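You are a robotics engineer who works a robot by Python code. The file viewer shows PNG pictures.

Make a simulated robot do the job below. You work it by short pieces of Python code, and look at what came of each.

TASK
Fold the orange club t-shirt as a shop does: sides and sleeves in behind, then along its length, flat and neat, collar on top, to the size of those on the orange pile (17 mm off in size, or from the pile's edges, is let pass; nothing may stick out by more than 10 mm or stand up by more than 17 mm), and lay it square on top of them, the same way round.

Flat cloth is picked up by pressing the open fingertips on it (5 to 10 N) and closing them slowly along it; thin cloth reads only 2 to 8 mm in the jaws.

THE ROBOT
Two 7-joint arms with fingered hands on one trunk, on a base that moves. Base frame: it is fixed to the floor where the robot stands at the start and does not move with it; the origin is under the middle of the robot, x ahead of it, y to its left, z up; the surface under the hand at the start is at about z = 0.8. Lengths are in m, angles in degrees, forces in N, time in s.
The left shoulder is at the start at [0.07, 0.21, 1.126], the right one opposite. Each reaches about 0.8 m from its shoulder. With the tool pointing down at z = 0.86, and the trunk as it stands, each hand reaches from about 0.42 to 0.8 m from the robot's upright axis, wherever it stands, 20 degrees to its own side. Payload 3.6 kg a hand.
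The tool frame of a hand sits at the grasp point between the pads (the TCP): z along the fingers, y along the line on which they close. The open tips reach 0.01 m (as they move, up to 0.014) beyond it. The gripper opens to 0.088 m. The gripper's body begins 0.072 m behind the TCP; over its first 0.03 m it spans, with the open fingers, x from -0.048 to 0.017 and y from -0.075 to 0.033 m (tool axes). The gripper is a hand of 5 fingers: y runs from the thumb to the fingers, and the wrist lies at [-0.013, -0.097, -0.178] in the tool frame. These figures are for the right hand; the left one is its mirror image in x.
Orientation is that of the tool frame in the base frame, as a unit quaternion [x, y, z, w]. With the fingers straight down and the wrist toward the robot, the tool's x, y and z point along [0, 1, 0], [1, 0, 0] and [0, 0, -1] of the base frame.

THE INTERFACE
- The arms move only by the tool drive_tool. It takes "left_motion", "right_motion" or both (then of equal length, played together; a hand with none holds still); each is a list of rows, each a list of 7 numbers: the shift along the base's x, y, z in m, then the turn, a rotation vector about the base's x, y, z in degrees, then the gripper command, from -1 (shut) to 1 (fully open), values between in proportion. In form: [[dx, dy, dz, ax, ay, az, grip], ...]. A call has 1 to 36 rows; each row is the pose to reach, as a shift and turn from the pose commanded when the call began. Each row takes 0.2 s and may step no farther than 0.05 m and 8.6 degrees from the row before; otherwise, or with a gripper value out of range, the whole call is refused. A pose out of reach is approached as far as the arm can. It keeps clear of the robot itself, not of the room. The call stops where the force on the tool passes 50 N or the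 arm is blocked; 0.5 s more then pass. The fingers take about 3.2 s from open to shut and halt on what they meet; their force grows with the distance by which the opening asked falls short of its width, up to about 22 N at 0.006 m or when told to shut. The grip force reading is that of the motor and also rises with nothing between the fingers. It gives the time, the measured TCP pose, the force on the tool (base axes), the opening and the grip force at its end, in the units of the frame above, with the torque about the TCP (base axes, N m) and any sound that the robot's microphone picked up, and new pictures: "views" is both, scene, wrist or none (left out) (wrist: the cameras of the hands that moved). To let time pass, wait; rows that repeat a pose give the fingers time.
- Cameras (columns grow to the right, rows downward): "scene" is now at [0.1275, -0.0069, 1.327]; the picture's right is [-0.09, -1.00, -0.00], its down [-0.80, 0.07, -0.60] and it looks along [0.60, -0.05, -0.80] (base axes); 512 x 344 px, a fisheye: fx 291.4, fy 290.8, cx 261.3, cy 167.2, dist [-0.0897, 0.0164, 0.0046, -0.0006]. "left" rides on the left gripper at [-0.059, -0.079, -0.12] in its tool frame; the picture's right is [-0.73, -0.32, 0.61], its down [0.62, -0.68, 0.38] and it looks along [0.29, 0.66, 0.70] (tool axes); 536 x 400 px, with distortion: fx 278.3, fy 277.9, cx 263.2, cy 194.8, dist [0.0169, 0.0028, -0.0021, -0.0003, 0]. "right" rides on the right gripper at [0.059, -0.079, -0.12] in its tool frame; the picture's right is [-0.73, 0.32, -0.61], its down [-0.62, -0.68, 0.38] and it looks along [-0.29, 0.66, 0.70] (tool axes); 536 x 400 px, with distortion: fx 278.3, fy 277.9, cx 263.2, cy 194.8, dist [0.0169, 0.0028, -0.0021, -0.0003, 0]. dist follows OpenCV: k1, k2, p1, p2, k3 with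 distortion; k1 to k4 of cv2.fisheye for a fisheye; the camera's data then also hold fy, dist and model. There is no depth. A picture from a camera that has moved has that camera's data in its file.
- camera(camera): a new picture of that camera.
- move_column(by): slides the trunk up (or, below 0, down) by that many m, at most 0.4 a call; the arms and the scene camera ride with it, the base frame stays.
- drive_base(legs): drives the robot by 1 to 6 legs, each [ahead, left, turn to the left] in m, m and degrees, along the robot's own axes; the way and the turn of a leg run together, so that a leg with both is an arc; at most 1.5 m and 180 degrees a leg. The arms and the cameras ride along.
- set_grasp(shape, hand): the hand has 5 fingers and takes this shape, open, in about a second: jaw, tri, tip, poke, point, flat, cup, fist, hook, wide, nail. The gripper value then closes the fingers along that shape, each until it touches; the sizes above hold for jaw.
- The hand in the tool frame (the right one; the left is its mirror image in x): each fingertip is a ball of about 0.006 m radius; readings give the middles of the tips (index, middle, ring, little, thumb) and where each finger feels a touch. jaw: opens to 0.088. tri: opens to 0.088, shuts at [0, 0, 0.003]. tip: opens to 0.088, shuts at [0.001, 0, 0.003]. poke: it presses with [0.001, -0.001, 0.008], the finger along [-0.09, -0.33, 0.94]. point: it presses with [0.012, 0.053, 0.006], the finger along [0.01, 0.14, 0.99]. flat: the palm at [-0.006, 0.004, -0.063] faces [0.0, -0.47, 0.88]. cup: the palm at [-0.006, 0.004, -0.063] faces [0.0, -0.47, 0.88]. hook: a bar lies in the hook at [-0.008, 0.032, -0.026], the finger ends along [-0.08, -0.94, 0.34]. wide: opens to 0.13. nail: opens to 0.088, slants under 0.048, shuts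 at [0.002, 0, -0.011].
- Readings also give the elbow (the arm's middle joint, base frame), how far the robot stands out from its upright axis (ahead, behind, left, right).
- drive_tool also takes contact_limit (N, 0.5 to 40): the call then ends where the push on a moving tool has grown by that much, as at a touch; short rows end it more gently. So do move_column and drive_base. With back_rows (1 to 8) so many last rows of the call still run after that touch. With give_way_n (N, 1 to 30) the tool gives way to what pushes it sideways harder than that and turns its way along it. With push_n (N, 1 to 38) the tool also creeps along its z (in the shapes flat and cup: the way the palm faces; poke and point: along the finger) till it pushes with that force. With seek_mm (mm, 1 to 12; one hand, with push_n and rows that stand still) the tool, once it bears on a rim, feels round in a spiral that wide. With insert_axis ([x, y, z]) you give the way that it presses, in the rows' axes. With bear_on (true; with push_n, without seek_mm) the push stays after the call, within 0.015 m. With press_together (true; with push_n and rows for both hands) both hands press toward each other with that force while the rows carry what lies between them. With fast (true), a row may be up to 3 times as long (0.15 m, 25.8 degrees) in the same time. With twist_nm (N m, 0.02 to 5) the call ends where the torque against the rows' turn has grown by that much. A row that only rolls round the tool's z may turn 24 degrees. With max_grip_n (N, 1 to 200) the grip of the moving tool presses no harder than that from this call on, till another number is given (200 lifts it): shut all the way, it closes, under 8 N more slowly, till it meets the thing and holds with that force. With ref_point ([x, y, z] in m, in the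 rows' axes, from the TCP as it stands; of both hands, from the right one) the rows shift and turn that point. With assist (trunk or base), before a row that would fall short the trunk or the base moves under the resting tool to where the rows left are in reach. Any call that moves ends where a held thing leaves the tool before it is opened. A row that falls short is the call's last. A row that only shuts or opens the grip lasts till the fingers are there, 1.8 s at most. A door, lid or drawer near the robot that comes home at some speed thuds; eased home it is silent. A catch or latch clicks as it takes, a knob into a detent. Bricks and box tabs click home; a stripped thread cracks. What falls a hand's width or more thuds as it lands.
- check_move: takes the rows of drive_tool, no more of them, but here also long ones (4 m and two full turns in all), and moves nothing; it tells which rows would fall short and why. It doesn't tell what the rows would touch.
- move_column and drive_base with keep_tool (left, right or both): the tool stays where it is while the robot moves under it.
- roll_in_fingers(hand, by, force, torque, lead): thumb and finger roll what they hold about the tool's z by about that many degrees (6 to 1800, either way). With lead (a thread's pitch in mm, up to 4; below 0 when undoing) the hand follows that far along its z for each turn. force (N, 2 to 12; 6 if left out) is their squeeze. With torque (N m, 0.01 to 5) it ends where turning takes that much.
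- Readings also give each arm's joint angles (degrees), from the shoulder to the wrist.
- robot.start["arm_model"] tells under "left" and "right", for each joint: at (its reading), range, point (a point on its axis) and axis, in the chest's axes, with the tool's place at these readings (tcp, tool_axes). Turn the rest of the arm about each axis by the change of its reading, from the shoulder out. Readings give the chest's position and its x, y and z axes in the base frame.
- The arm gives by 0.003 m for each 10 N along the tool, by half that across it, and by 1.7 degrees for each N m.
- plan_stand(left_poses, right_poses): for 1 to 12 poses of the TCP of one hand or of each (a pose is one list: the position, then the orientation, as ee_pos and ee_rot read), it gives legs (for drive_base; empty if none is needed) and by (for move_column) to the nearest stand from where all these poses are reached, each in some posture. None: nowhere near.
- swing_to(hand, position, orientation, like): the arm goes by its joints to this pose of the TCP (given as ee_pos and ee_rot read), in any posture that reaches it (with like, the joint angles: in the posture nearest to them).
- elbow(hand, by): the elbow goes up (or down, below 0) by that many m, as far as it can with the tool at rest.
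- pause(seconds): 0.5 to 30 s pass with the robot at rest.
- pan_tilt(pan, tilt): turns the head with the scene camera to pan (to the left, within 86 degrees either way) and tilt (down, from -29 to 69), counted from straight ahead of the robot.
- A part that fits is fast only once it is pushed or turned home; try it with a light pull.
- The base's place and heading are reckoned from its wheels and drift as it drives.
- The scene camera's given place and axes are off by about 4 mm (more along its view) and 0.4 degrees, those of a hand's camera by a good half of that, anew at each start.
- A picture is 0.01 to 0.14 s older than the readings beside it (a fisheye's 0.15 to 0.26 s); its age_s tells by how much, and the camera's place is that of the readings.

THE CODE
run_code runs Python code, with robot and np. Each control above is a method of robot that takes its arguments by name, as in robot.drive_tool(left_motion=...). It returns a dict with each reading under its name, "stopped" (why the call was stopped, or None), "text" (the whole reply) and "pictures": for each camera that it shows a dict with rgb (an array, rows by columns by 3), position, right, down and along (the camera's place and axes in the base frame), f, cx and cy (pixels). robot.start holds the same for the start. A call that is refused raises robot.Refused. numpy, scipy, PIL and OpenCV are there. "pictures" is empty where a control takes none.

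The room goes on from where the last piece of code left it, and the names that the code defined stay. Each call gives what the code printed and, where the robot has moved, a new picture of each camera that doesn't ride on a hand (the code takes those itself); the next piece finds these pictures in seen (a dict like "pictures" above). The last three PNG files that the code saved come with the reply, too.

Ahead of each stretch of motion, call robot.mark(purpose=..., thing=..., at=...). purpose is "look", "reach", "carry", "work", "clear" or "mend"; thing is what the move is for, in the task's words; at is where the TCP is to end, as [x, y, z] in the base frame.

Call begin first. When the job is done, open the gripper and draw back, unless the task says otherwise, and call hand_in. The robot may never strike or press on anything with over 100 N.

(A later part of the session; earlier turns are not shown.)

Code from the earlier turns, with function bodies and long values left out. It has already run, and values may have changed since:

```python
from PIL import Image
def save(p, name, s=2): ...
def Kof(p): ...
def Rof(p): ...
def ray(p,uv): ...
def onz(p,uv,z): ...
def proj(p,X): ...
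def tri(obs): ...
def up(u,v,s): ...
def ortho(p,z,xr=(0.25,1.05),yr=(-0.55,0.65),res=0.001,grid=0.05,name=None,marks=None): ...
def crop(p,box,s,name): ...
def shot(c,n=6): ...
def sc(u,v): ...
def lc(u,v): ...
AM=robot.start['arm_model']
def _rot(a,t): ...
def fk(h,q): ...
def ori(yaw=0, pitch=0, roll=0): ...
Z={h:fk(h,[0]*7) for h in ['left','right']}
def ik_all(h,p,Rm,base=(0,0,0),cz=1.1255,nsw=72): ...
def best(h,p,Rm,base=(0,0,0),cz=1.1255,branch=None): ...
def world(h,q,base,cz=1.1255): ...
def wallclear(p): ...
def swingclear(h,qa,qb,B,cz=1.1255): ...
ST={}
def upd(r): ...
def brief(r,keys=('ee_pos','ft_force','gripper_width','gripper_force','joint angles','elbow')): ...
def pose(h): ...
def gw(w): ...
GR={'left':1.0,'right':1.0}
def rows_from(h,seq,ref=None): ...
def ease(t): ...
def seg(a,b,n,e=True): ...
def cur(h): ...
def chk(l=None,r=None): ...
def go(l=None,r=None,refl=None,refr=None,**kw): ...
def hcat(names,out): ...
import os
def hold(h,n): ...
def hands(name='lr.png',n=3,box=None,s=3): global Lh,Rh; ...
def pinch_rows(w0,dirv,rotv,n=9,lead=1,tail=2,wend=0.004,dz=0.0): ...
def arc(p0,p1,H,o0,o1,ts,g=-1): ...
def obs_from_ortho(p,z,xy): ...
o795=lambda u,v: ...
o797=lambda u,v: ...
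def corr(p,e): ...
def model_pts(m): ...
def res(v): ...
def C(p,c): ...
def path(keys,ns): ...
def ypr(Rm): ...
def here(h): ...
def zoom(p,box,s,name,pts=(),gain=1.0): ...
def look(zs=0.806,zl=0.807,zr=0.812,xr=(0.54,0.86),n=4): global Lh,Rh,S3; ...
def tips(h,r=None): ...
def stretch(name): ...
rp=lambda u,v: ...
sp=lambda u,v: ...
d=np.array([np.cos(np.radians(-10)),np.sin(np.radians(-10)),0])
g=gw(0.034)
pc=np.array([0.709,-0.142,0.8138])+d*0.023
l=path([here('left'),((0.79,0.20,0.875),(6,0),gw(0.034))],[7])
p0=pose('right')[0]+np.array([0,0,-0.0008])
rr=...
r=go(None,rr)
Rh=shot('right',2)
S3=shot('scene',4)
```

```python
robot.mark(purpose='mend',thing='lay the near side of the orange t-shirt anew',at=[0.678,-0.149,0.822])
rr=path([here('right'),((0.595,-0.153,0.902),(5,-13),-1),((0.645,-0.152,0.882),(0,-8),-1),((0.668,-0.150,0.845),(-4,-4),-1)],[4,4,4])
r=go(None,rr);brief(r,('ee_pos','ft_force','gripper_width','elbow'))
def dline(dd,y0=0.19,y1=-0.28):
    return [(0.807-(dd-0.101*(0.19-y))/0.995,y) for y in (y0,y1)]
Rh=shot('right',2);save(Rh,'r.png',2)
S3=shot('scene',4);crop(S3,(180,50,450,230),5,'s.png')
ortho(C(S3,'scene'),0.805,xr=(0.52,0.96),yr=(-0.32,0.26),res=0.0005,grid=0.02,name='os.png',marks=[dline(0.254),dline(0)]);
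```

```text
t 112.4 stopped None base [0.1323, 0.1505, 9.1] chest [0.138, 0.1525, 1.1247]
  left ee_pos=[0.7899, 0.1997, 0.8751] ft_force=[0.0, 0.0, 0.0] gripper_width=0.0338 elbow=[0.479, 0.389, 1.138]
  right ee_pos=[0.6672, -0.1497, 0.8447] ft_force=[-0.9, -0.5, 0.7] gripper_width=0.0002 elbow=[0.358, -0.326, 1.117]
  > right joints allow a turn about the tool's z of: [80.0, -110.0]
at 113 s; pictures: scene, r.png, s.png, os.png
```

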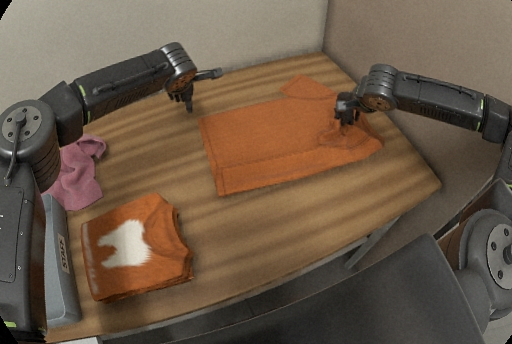

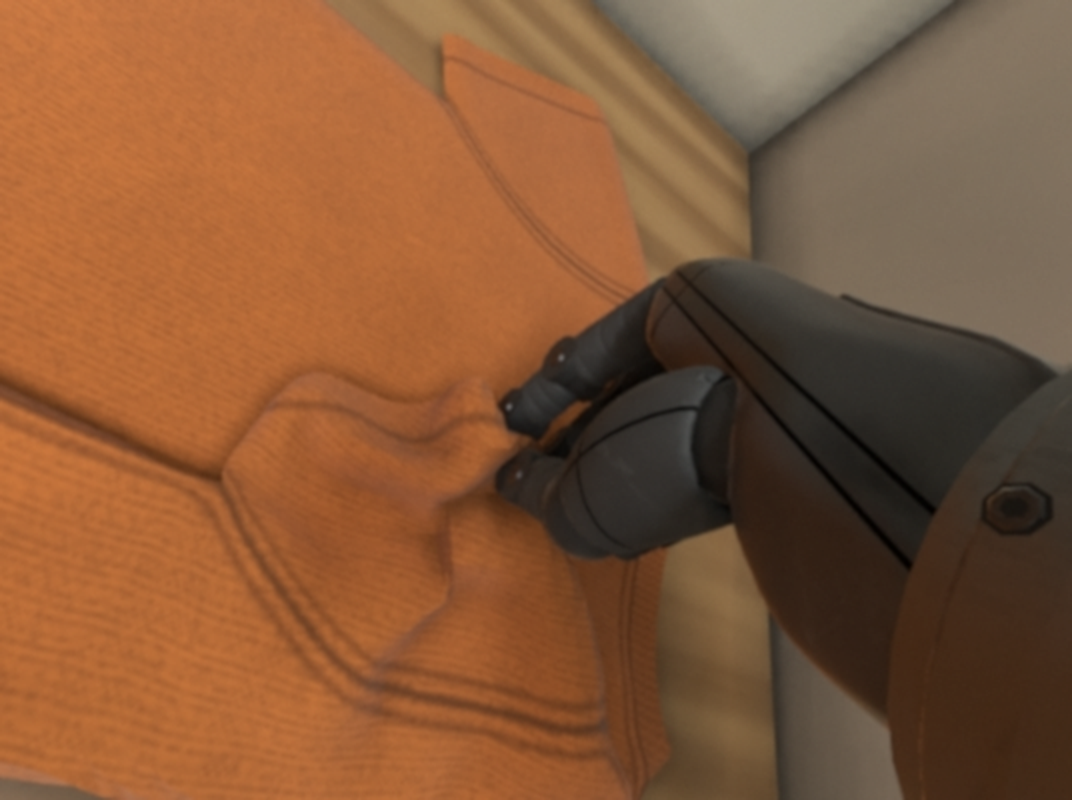

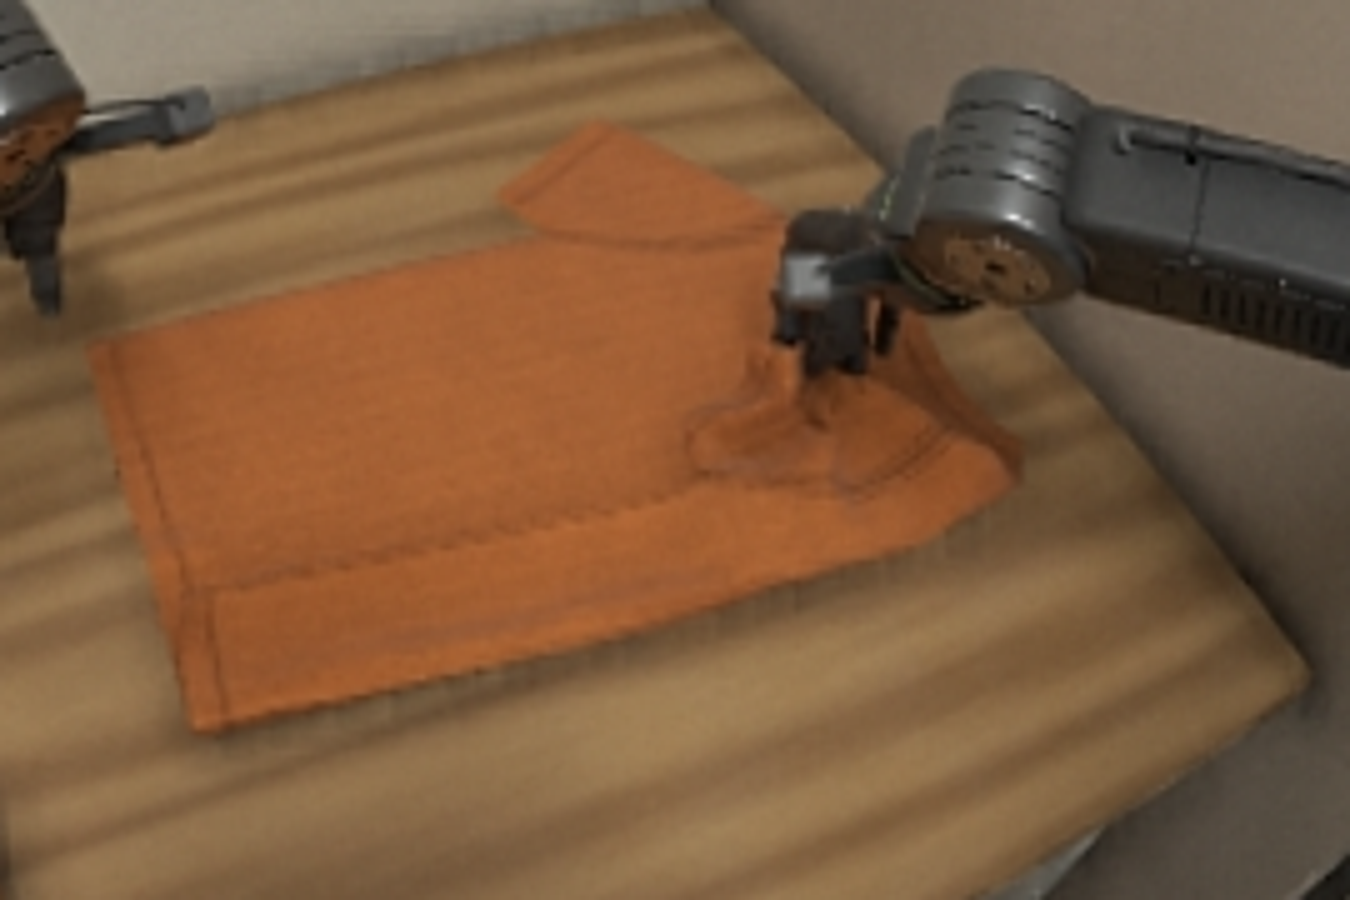

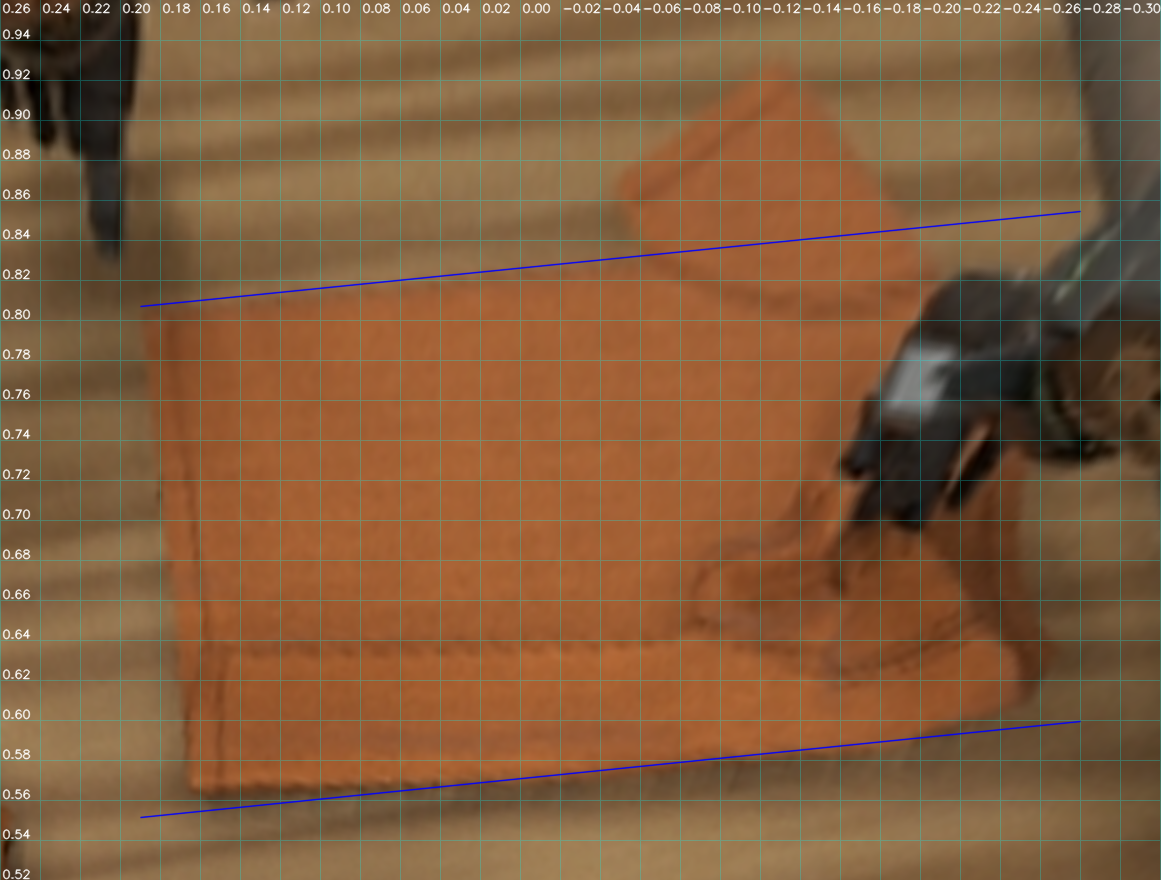

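```python
rr=path([here('right'),((0.682,-0.150,0.833),(-7,-1),-1),((0.688,-0.150,0.821),(-8,0),-1)],[3,2])
rr+=seg(rr[-1],((0.700,-0.151,0.822),ori(-8,0),gw(0.032)),6,False)
r=go(None,rr);brief(r,('ee_pos','ft_force','gripper_width','elbow'))
Rh=shot('right',2);zoom(C(Rh,'right'),(0,100,360,400),3,'z.png',[],1.2)
robot.mark(purpose='clear',thing='near sleeve of the orange t-shirt',at=[0.73,-0.145,0.872])
rr=path([here('right'),((0.706,-0.150,0.846),(-6,0),GR['right']),((0.73,-0.145,0.872),(0,0),GR['right'])],[3,3])
r=go(None,rr);brief(r,('ee_pos','gripper_width','elbow'))
Rh=shot('right',3);save(Rh,'r.png',2)
S3=shot('scene',6)
ortho(C(S3,'scene'),0.805,xr=(0.52,0.96),yr=(-0.32,0.26),res=0.0005,grid=0.02,name='os.png',marks=[dline(0.254),dline(0)]);
```

```text
t 115.1 stopped None base [0.1323, 0.1505, 9.1] chest [0.1381, 0.1526, 1.1255]
  left ee_pos=[0.79, 0.1998, 0.875] ft_force=[0.0, 0.0, -0.1] gripper_width=0.0338 elbow=[0.479, 0.389, 1.138]
  right ee_pos=[0.7004, -0.1514, 0.8219] ft_force=[-0.6, -0.2, 0.0] gripper_width=0.0312 elbow=[0.385, -0.313, 1.113]
  > right joints allow a turn about the tool's z of: [90.0, -30.0]
t 116.9 stopped None base [0.1323, 0.1505, 9.1] chest [0.1381, 0.1525, 1.1255]
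  left ee_pos=[0.7899, 0.1997, 0.8751] gripper_width=0.0338 elbow=[0.479, 0.389, 1.138]
  right ee_pos=[0.7304, -0.1451, 0.8728] gripper_width=0.0314 elbow=[0.39, -0.31, 1.125]
  > right joints allow a turn about the tool's z of: [90.0, -100.0]
at 117 s; pictures: scene, z.png, r.png, os.png
```

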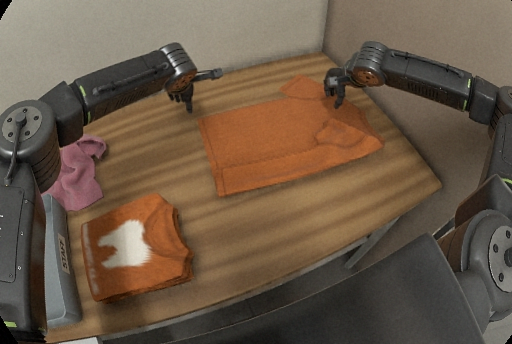

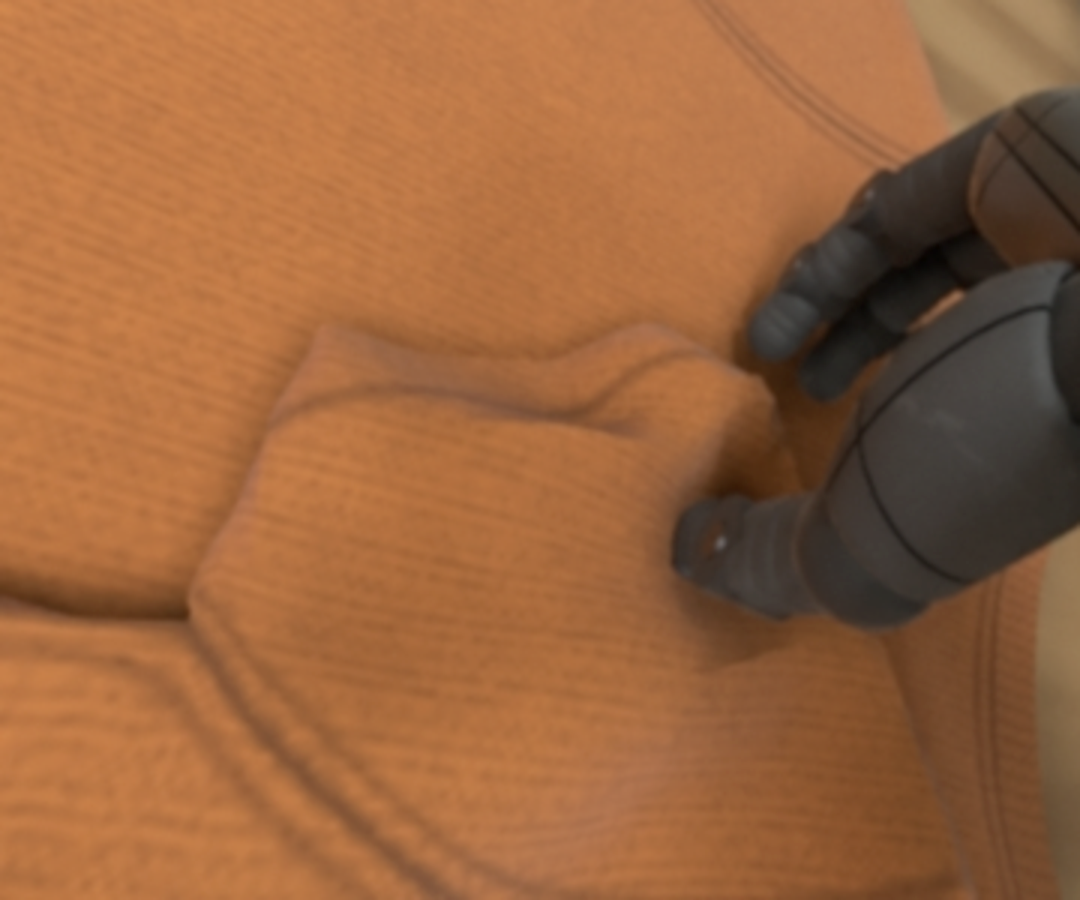

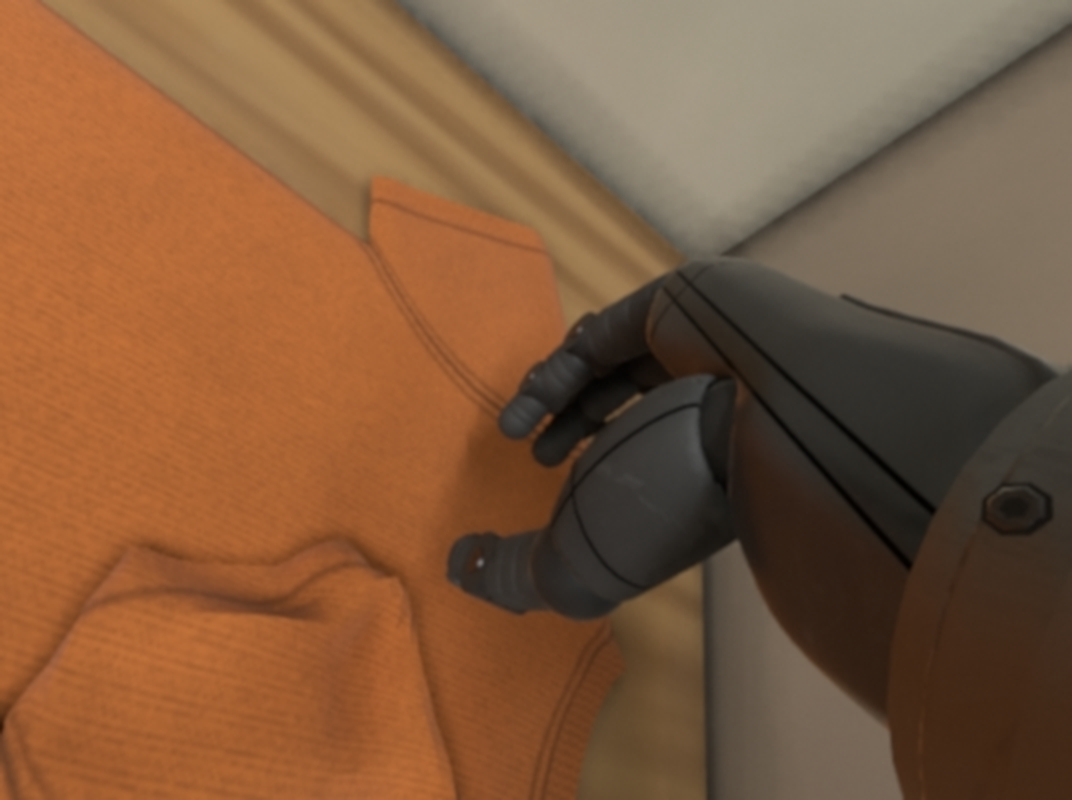

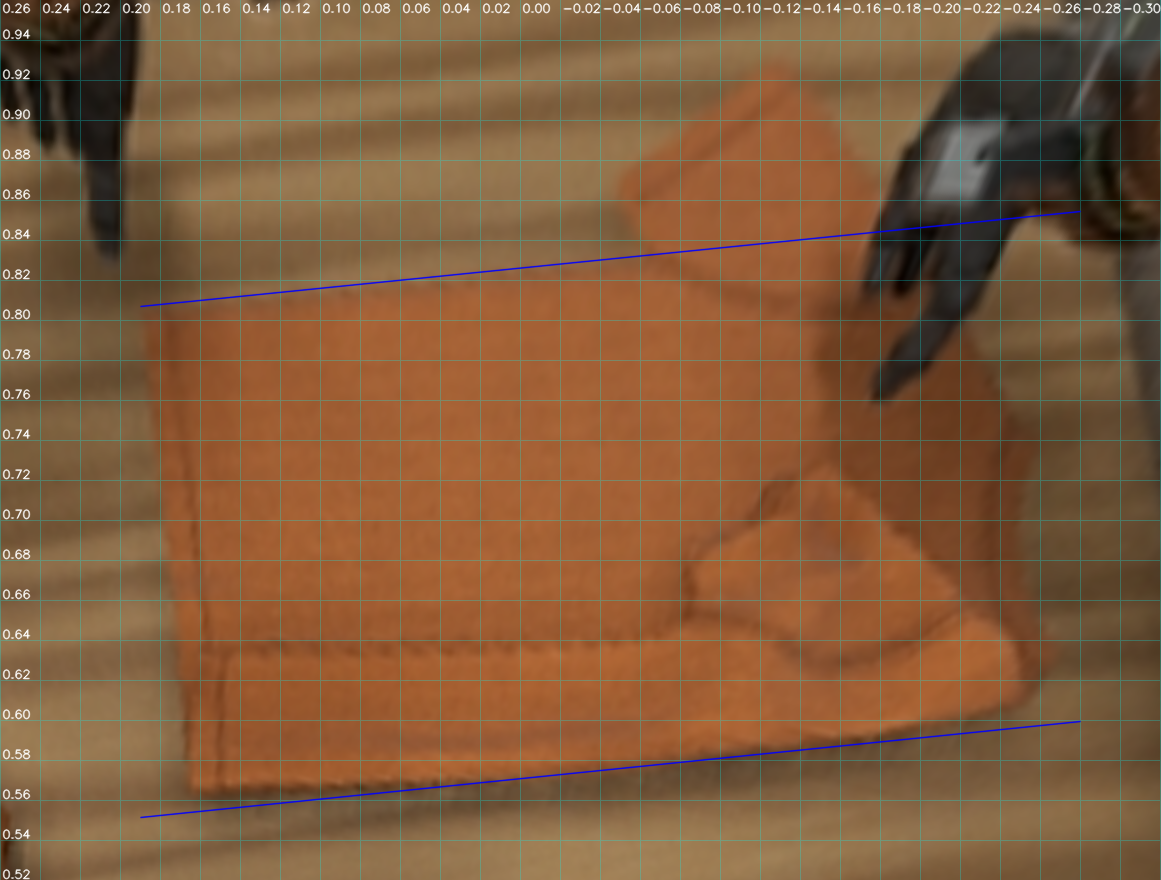

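```python
def ikm(h,p,Rm,base,cz=1.1255,nsw=24,minel=0.0):
    """vectorised margin of the best posture in the present branch (j2<=100, j6<0 or >0)"""
    Rb=_rot([0,0,1],np.radians(base[2]));o=np.array([base[0],base[1],cz])
    p=Rb.T@(np.array(p)-o);Rm=Rb.T@Rm;sg=1 if h=='left' else -1
    tcp0,Rt0,pts,axs=Z[h]
    sh=np.array([0.0674,0.2103*sg,0.0003]);W0=np.array([0.0685,0.21*sg,-0.5975]);E0=np.array([0.097,0.21*sg,-0.306])
    Rall=Rm@Rt0.T;W=p+Rall@(W0-tcp0);d=np.linalg.norm(W-sh);a=E0-sh;b=W0-E0
    la,lb=np.hypot(a[0],a[2]),np.hypot(b[0],b[2]);c=(d*d-la*la-lb*lb)/(2*la*lb)
    if abs(c)>1: return -30-100*(d-0.6 if c>1 else 0.1),None,None
    q4=np.arccos(c)+np.arctan2(a[0],-a[2])-np.arctan2(b[0],-b[2]);R4=_rot([0,-1,0],q4);Wl=a+R4@b
    u=Wl/np.linalg.norm(Wl);v=(W-sh)/d;ax=np.cross(u,v);Ra=_rot(ax,np.arctan2(np.linalg.norm(ax),u@v))
    s=np.linspace(0,2*np.pi,nsw,endpoint=False);K=np.array([[0,-v[2],v[1]],[v[2],0,-v[0]],[-v[1],v[0],0]])
    Rs=(np.eye(3)+np.sin(s)[:,None,None]*K+(1-np.cos(s))[:,None,None]*(K@K))@Ra
    e=np.degrees(np.c_[np.arctan2(Rs[:,0,2],Rs[:,2,2]),np.arcsin(-Rs[:,1,2]),np.arctan2(Rs[:,1,0],Rs[:,1,1])])
    M=np.transpose(Rs@R4,(0,2,1))@Rall
    w=np.degrees(np.c_[np.arctan2(M[:,1,2],M[:,0,2]),np.arccos(np.clip(M[:,2,2],-1,1)),np.arctan2(M[:,2,1],-M[:,2,0])])
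    q=np.c_[-e[:,0],sg*e[:,1],sg*e[:,2],np.full(nsw,np.degrees(q4)),sg*w[:,0],-w[:,1],sg*w[:,2]];q=(q+180)%360-180
    rg=np.array(AM[h]['range']);mm=np.minimum(q-rg[:,0],rg[:,1]-q);mm[:,3]=np.minimum(q[:,3]-28,144-q[:,3])+8;m=mm.min(1)
    el=(sh+Rs@a)@Rb.T+o
    m=np.where(el[:,2]<0.92,m-50,m)
    i=m.argmax();return m[i],q[i],el[i]
print(ikm('right',ST['right_ee_pos'],pose('right')[1],(0.138,0.1525,9.1)))
ec=np.array([0.19,-0.982,0]);ea=np.array([0.982,0.19,0]);pc0=np.array([0.468,0.358,0])
def pp(al,ac,z): return pc0+al*ec+ac*ea+np.array([0,0,z])
res_=[]
import itertools
for th in (20,35,50,65):
  for u in (0.05,0.12,0.18):
    for v in (-0.15,-0.05,0.05,0.15):
      for cz in (1.13,1.25,1.38):
        B=(u*0.98-v*0.196,u*0.196+v*0.98,th)
        ml=min(max(ikm('left',pp(al,-0.068,z),ori(78,pt),B,cz)[0] for pt in pts_) for al,z,pts_ in [(0.07,0.875,(10,25)),(-0.1,1.07,(0,20,40))])
        mr=min(max(ikm('right',pp(al,0.068,z),ori(112,pt),B,cz)[0] for pt in pts_) for al,z,pts_ in [(0.07,0.875,(10,25)),(-0.1,1.07,(0,20,40))])
        res_.append((round(min(ml,mr)),round(ml),round(mr),th,u,v,cz))
for x in sorted(res_,reverse=True)[:20]: print(x)
```

```text
(np.float64(32.88886248573624), array([  96.18719943,   73.84432489, -111.12885407,  103.13692644,
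         58.00408956,  -48.11113751,   53.42197777]), array([ 0.393894  , -0.30969722,  1.12694674]))
(18, 18, 22, 50, 0.18, -0.15, 1.38)
(17, 17, 48, 65, 0.18, -0.15, 1.38)
(13, 13, 34, 65, 0.12, -0.15, 1.38)
(12, 12, 46, 50, 0.18, -0.05, 1.38)
(12, 12, 41, 65, 0.18, -0.15, 1.13)
(11, 11, 60, 65, 0.18, -0.05, 1.38)
(11, 11, 54, 65, 0.18, -0.15, 1.25)
(10, 10, 52, 65, 0.12, -0.15, 1.25)
(10, 10, 24, 35, 0.18, -0.05, 1.38)
(9, 9, 50, 65, 0.12, -0.15, 1.13)
(9, 9, 44, 50, 0.12, -0.05, 1.38)
(9, 9, 35, 50, 0.18, -0.15, 1.25)
(9, 9, 26, 50, 0.12, -0.15, 1.25)
(9, 9, 9, 35, 0.12, -0.05, 1.38)
(7, 7, 41, 65, 0.18, -0.05, 1.25)
(6, 7, 6, 35, 0.05, -0.05, 1.13)
(6, 6, 55, 65, 0.12, -0.05, 1.38)
(6, 6, 18, 50, 0.05, -0.05, 1.38)
(5, 5, 49, 50, 0.12, -0.05, 1.25)
(5, 5, 44, 65, 0.18, 0.05, 1.38)
at 117 s; pictures: none, as the robot has not moved
```

```python
robot.mark(purpose='reach',thing='far hem corner and far sleeve of the orange t-shirt',at=[0.921,-0.126,0.812])
r=upd(robot.drive_base(legs=[[0.034,0.029,2]]));brief(r,('ee_pos','elbow'));print(r['stands out'])
g=gw(0.034)
l=path([here('left'),((0.798,0.170,0.86),(6,0),g)],[7])
rr=path([here('right'),((0.905,-0.124,0.86),(-10,0),g)],[7])
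print(chk(l,rr))
print(chk(l+[((0.80,0.171,0.811),ori(6,-2),g)],rr+[((0.922,-0.126,0.811),ori(-10,-2),g)]))
```

```text
t 118.8 stopped None base [0.1598, 0.1865, 10.7] chest [0.1665, 0.1866, 1.1255]
  left ee_pos=[0.8163, 0.2566, 0.8748] elbow=[0.498, 0.435, 1.138]
  right ee_pos=[0.7689, -0.0901, 0.8725] elbow=[0.434, -0.267, 1.125]
[0.71, 0.27, 0.27, 0.57]
every row is in reach
left fingertips at the last pose, as now bent (base frame): [[0.821, 0.167, 0.858], [0.819, 0.182, 0.858], [0.818, 0.195, 0.859], [0.817, 0.208, 0.87], [0.774, 0.167, 0.858]]
right fingertips at the last pose, as now bent (base frame): [[0.927, -0.123, 0.857], [0.925, -0.137, 0.857], [0.922, -0.151, 0.859], [0.922, -0.164, 0.87], [0.882, -0.12, 0.857]]
every row is in reach
left fingertips at the last pose, as now bent (base frame): [[0.823, 0.168, 0.808], [0.821, 0.183, 0.808], [0.82, 0.196, 0.81], [0.82, 0.209, 0.821], [0.776, 0.168, 0.81]]
right fingertips at the last pose, as now bent (base frame): [[0.944, -0.125, 0.808], [0.942, -0.139, 0.808], [0.939, -0.153, 0.81], [0.939, -0.166, 0.82], [0.899, -0.122, 0.809]]
at 119 s; pictures: scene
```

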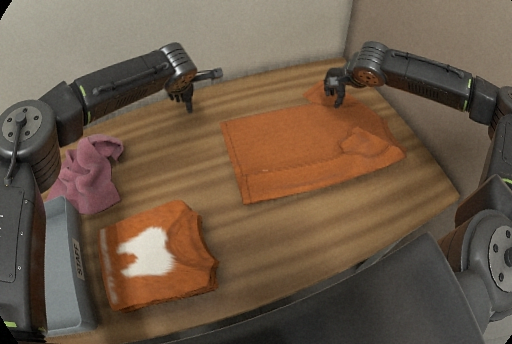

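```python
S5=C(shot('scene',12),'scene')
r=go(l,rr);brief(r,('ee_pos','gripper_width','elbow','joint angles'))
Lh=shot('left',4);Rh=shot('right',4)
ortho(C(Lh,'left'),0.803,xr=(0.70,0.98),yr=(0.02,0.26),res=0.0004,grid=0.02,name='a.png')
ortho(C(Rh,'right'),0.803,xr=(0.70,0.98),yr=(-0.22,0.04),res=0.0004,grid=0.02,name='b.png')
hcat(['a.png','b.png'],'oh.png');os.remove('a.png');os.remove('b.png')
ortho(S5,0.805,xr=(0.52,0.96),yr=(-0.32,0.26),res=0.0005,grid=0.02,name='os.png',marks=[dline(0.254),dline(0)]);
ortho(S5,0.845,xr=(0.30,0.64),yr=(0.17,0.55),res=0.0004,grid=0.02,name='o_pile.png');
```

```text
t 120.8 stopped None base [0.1598, 0.1865, 10.7] chest [0.1665, 0.1862, 1.1248]
  left ee_pos=[0.7976, 0.1695, 0.8607] gripper_width=0.0338 elbow=[0.495, 0.383, 1.077] joint angles=[81.0, -9.9, -93.0, 52.1, 50.0, -65.6, 67.2]
  right ee_pos=[0.9049, -0.1247, 0.8603] gripper_width=0.0336 elbow=[0.526, -0.178, 1.111] joint angles=[88.4, 50.1, -105.5, 58.0, 74.3, -44.0, 40.3]
  > left joints allow a turn about the tool's z of: [70.0, -20.0]
  > right joints allow a turn about the tool's z of: [60.0, -40.0]
at 121 s; pictures: scene, oh.png, os.png, o_pile.png
```

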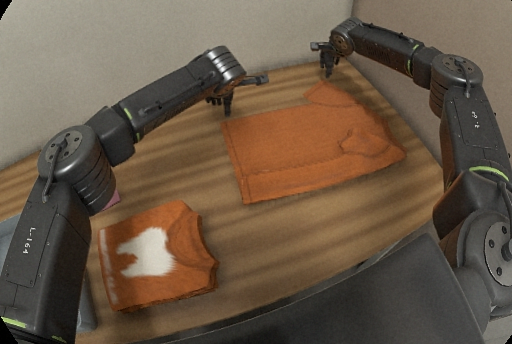

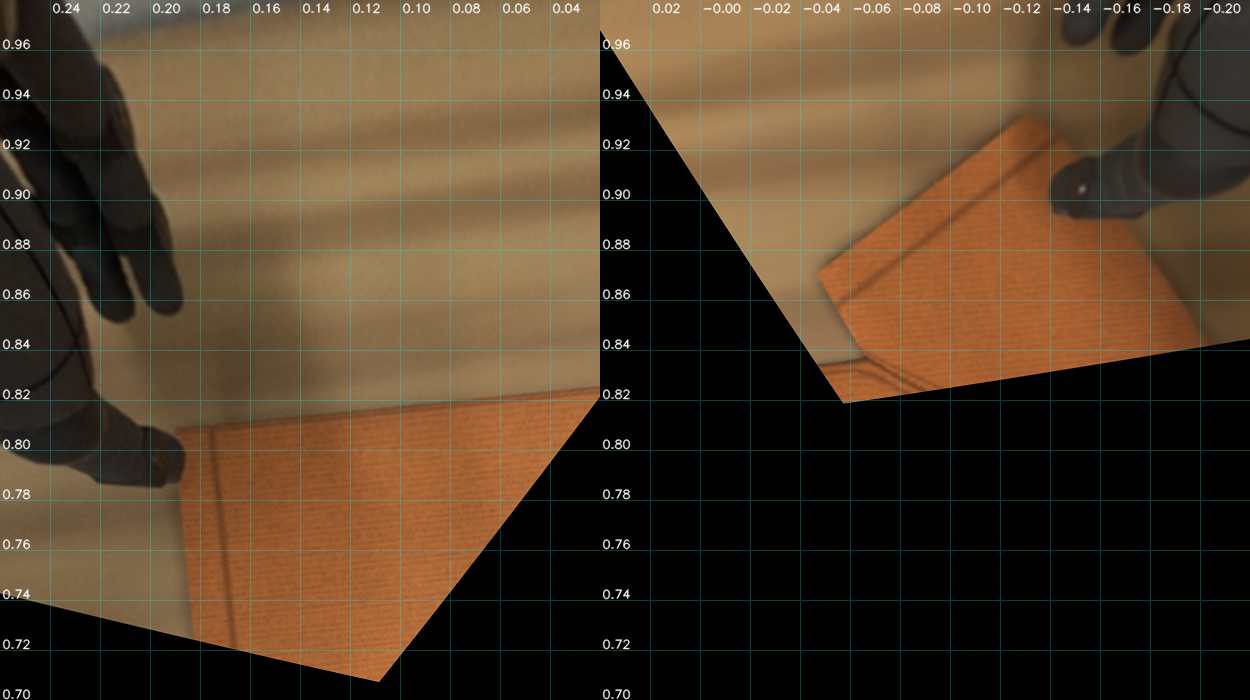

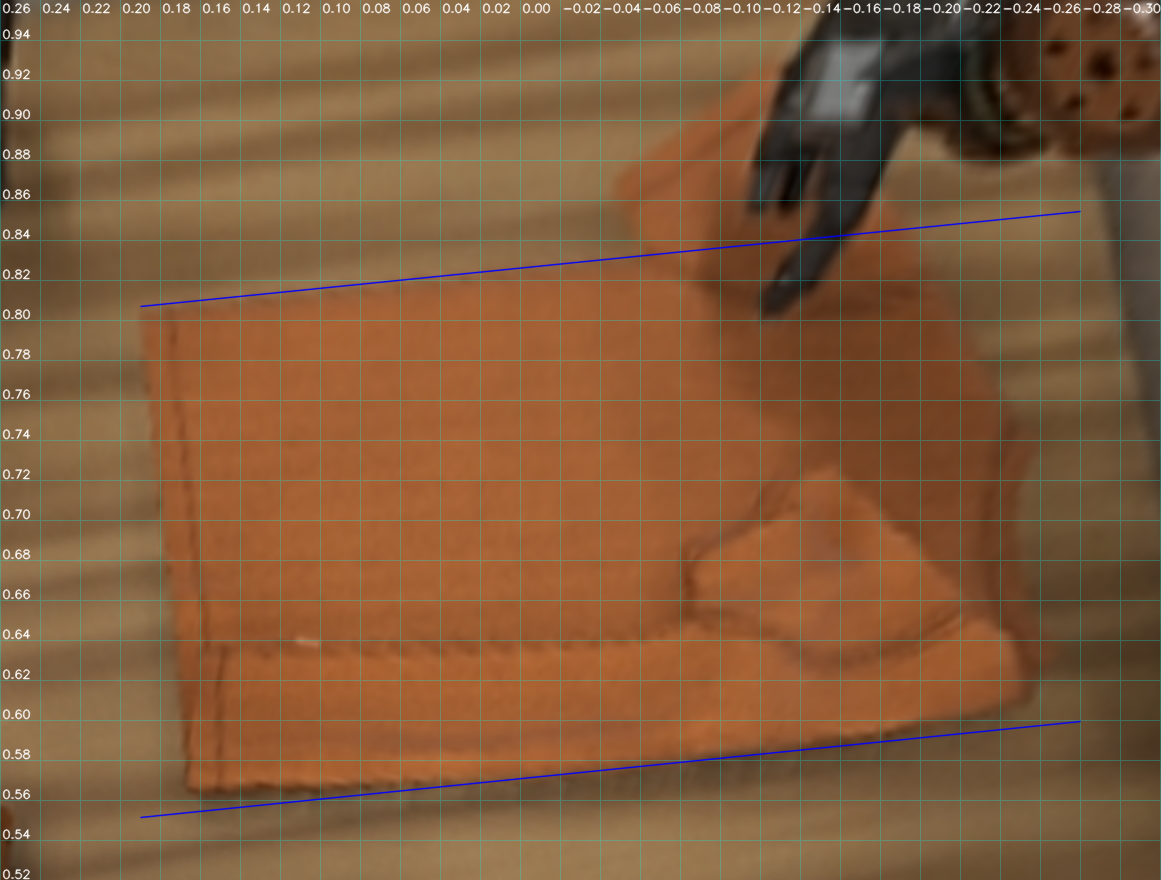

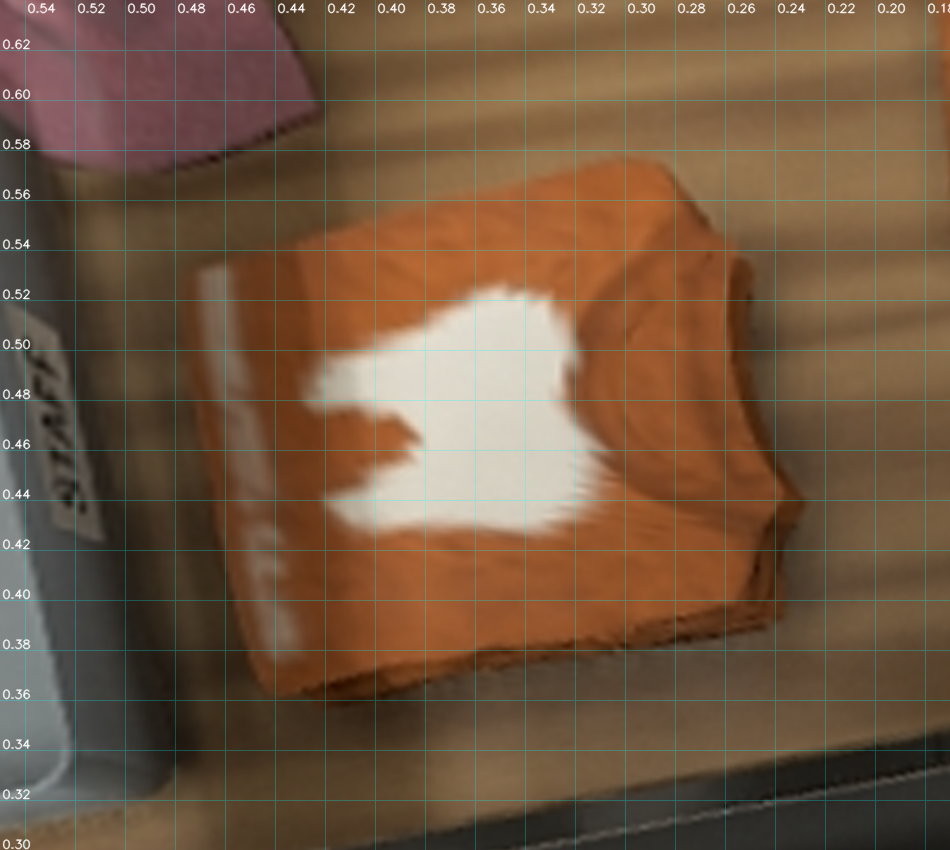

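```python
g=gw(0.034)
l=path([here('left'),((0.804,0.1705,0.817),(6,-1.5),g)],[4])
rr=path([here('right'),((0.923,-0.130,0.817),(-8.5,-1.5),g)],[4])
r=go(l,rr)
r=upd(robot.drive_tool(left_motion=hold('left',5),right_motion=hold('right',5),push_n=7));brief(r,('ee_pos','ft_force','wrist_torque'))
print(tips('left'),tips('right'))
hands('a.png',n=2,s=2)
robot.mark(purpose='work',thing='pinch the far side of the orange t-shirt',at=[0.908,-0.128,0.81])
dl=-np.array([np.cos(np.radians(6)),np.sin(np.radians(6)),0]);dr=-np.array([np.cos(np.radians(-8.5)),np.sin(np.radians(-8.5)),0])
r=upd(robot.drive_tool(left_motion=pinch_rows(0.034,dl,(0,0,0),lead=0),right_motion=pinch_rows(0.034,dr,(0,0,0),lead=0),push_n=7))
GR['left']=GR['right']=-1
brief(r,('ee_pos','ft_force','gripper_width'));print(r['left_fingertips'],r['right_fingertips'])
hands('lr.png',n=2,s=2.5)
```

```text
t 124.8 stopped None base [0.1598, 0.1865, 10.7] chest [0.165, 0.1865, 1.125]
  left ee_pos=[0.8035, 0.1709, 0.8102] ft_force=[0.6, -0.7, 9.7] wrist_torque=[0.03, 0.08, 0.05]
  right ee_pos=[0.9216, -0.1293, 0.8101] ft_force=[0.6, -0.3, 4.7] wrist_torque=[-0.03, 0.09, -0.01]
  > left_touch: [[-0.0085, 0.0239, 0.0099], [0.0059, 0.0213, 0.0094], -, -, -]
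  > right_touch: [-, [-0.006, 0.0216, 0.0103], -, -, -]
  > left joints allow a turn about the tool's z of: [50.0, -10.0]
  > right joints allow a turn about the tool's z of: [40.0, -10.0]
[[0.8264 0.1687 0.8071]
 [0.8253 0.1821 0.8066]
 [0.8239 0.1966 0.8088]
 [0.824  0.2093 0.82  ]
 [0.7811 0.1689 0.8082]] [[ 0.9452 -0.1278  0.8072]
 [ 0.9422 -0.1415  0.8067]
 [ 0.9407 -0.1556  0.8088]
 [ 0.9412 -0.1686  0.8194]
 [ 0.8993 -0.1263  0.8085]]
t 127.6 stopped None base [0.1598, 0.1865, 10.7] chest [0.1644, 0.1867, 1.1249]
  left ee_pos=[0.7879, 0.168, 0.8104] ft_force=[0.8, -2.4, 8.3] gripper_width=0.005
  right ee_pos=[0.9069, -0.1261, 0.8099] ft_force=[1.8, 1.6, 7.2] gripper_width=0.0048
  > left_touch: [[-0.0031, 0.0128, 0.0098], -, -, -, -]
  > right_touch: [[0.004, 0.0108, 0.0099], -, -, -, -]
  > left joints allow a turn about the tool's z of: [60.0, -20.0]
  > right joints allow a turn about the tool's z of: [50.0, -20.0]
[[-0.0009, 0.0109, 0.0025], [0.0083, 0.0054, 0.0026], [0.0233, 0.0042, 0.0004], [0.0355, 0.0067, -0.0101], [-0.0022, -0.0004, -0.0006]] [[0.0021, 0.0101, 0.0029], [-0.009, 0.0079, 0.0031], [-0.0222, 0.0039, 0.0009], [-0.036, 0.0054, -0.0092], [-0.0014, 0.0022, -0.0009]]
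at 128 s; pictures: scene, a.png, lr.png
```

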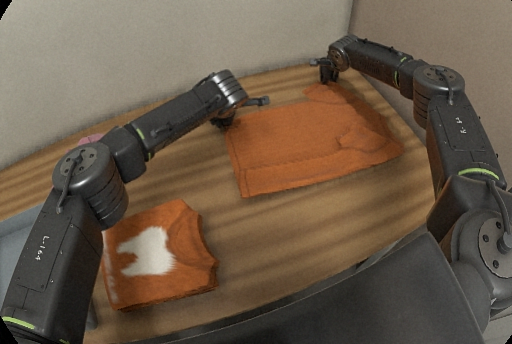

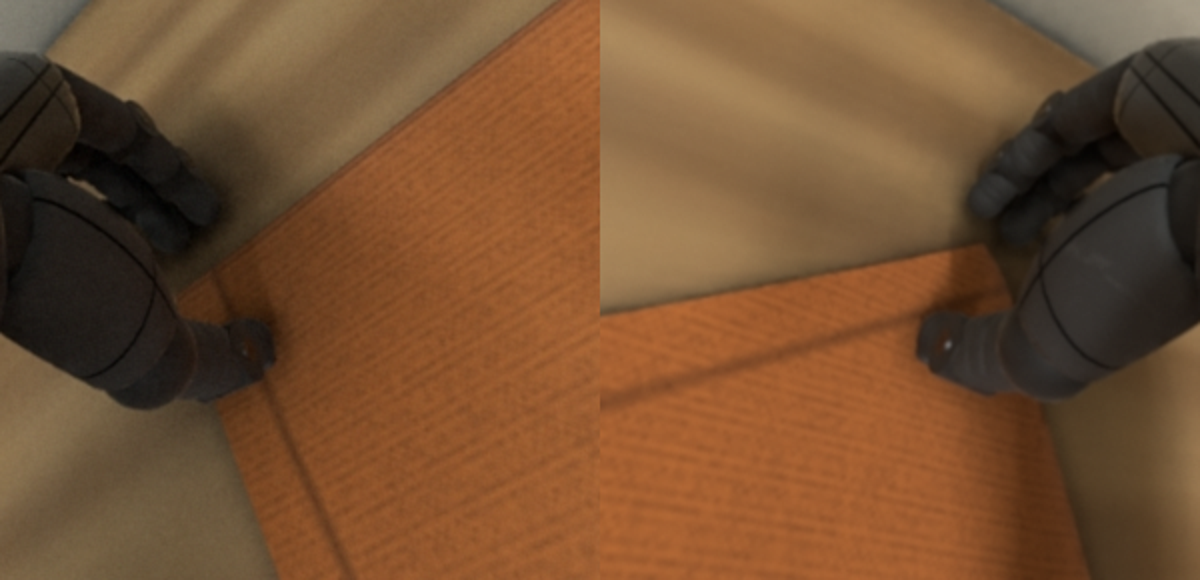

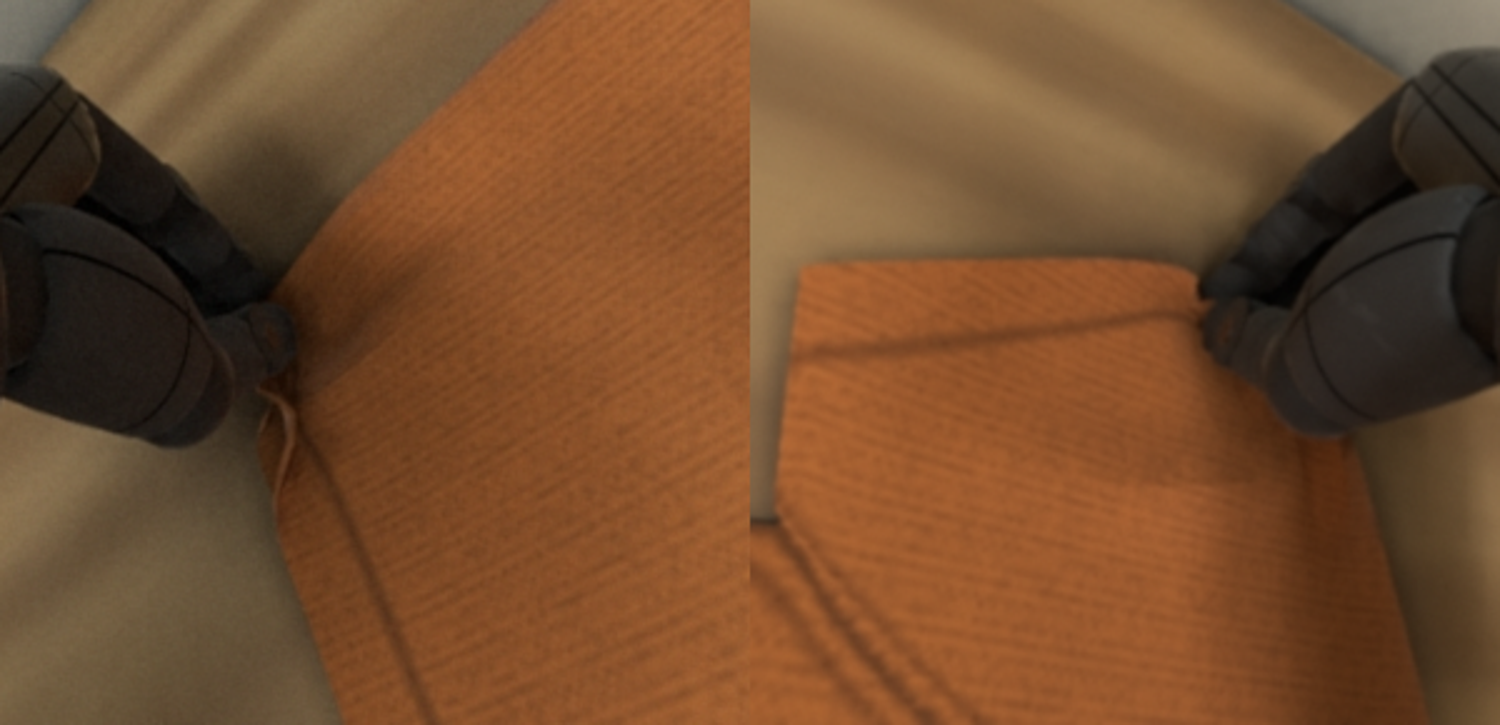

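```python
S3=shot('scene',8)
ortho(C(S3,'scene'),0.805,xr=(0.52,0.96),yr=(-0.32,0.26),res=0.0005,grid=0.02,name='os.png',marks=[dline(0.254),dline(0)]);
```

```text
at 128 s; pictures: os.png
```

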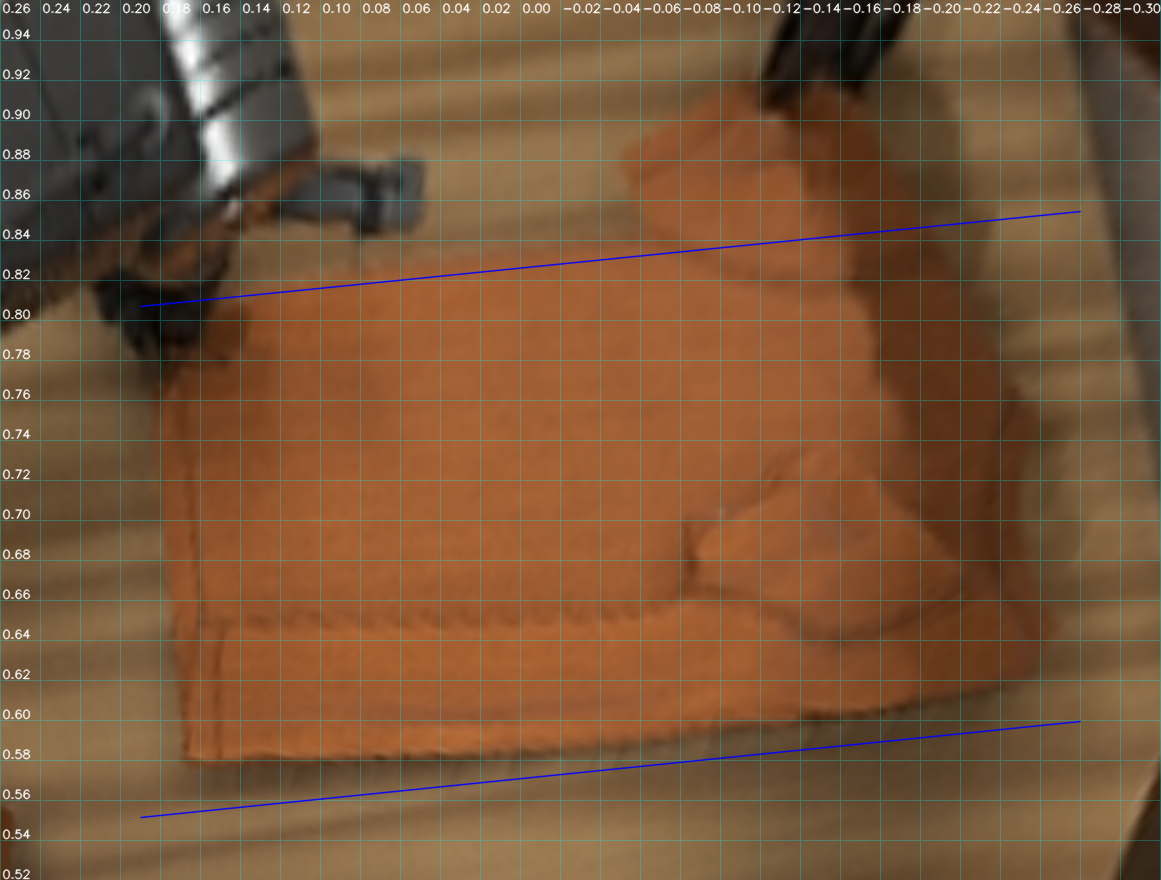

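```python
robot.mark(purpose='work',thing='fold the far side and sleeve of the orange t-shirt in',at=[0.652,-0.152,0.83])
A_l=((0.7879,0.168,0.8115),(0.733,0.163,0.826),0.027,(6,-1.5),(6,26))
A_r=((0.9069,-0.1261,0.8115),(0.664,-0.150,0.842),0.104,(-8.5,-1.5),(18,24))
ts=np.array([ease(t) for t in np.linspace(0,1,21)[1:]])
print(chk(arc(*A_l,ts),arc(*A_r,ts)))
r=go(arc(*A_l,ts[:11]),arc(*A_r,ts[:11]));brief(r,('ee_pos','gripper_width','elbow'))
hands(n=2,s=1.6,box=(0,0,536,400))
S3=shot('scene',3);crop(S3,(190,50,460,230),5,'s.png')
```

```text
every row is in reach
left fingertips at the last pose, as now bent (base frame): [[0.745, 0.165, 0.825], [0.737, 0.175, 0.824], [0.734, 0.188, 0.823], [0.73, 0.2, 0.834], [0.733, 0.162, 0.824]]
right fingertips at the last pose, as now bent (base frame): [[0.674, -0.146, 0.839], [0.676, -0.157, 0.839], [0.675, -0.172, 0.84], [0.676, -0.185, 0.849], [0.666, -0.152, 0.84]]
t 131.7 stopped None base [0.1598, 0.1865, 10.7] chest [0.1658, 0.186, 1.1258]
  left ee_pos=[0.7557, 0.1661, 0.8429] gripper_width=0.0036 elbow=[0.488, 0.424, 1.043]
  right ee_pos=[0.7618, -0.1415, 0.9265] gripper_width=0.0048 elbow=[0.37, -0.298, 1.122]
  > left joints allow a turn about the tool's z of: [60.0, -40.0]
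  > right joints allow a turn about the tool's z of: [90.0, -100.0]
at 132 s; pictures: scene, lr.png, s.png
```

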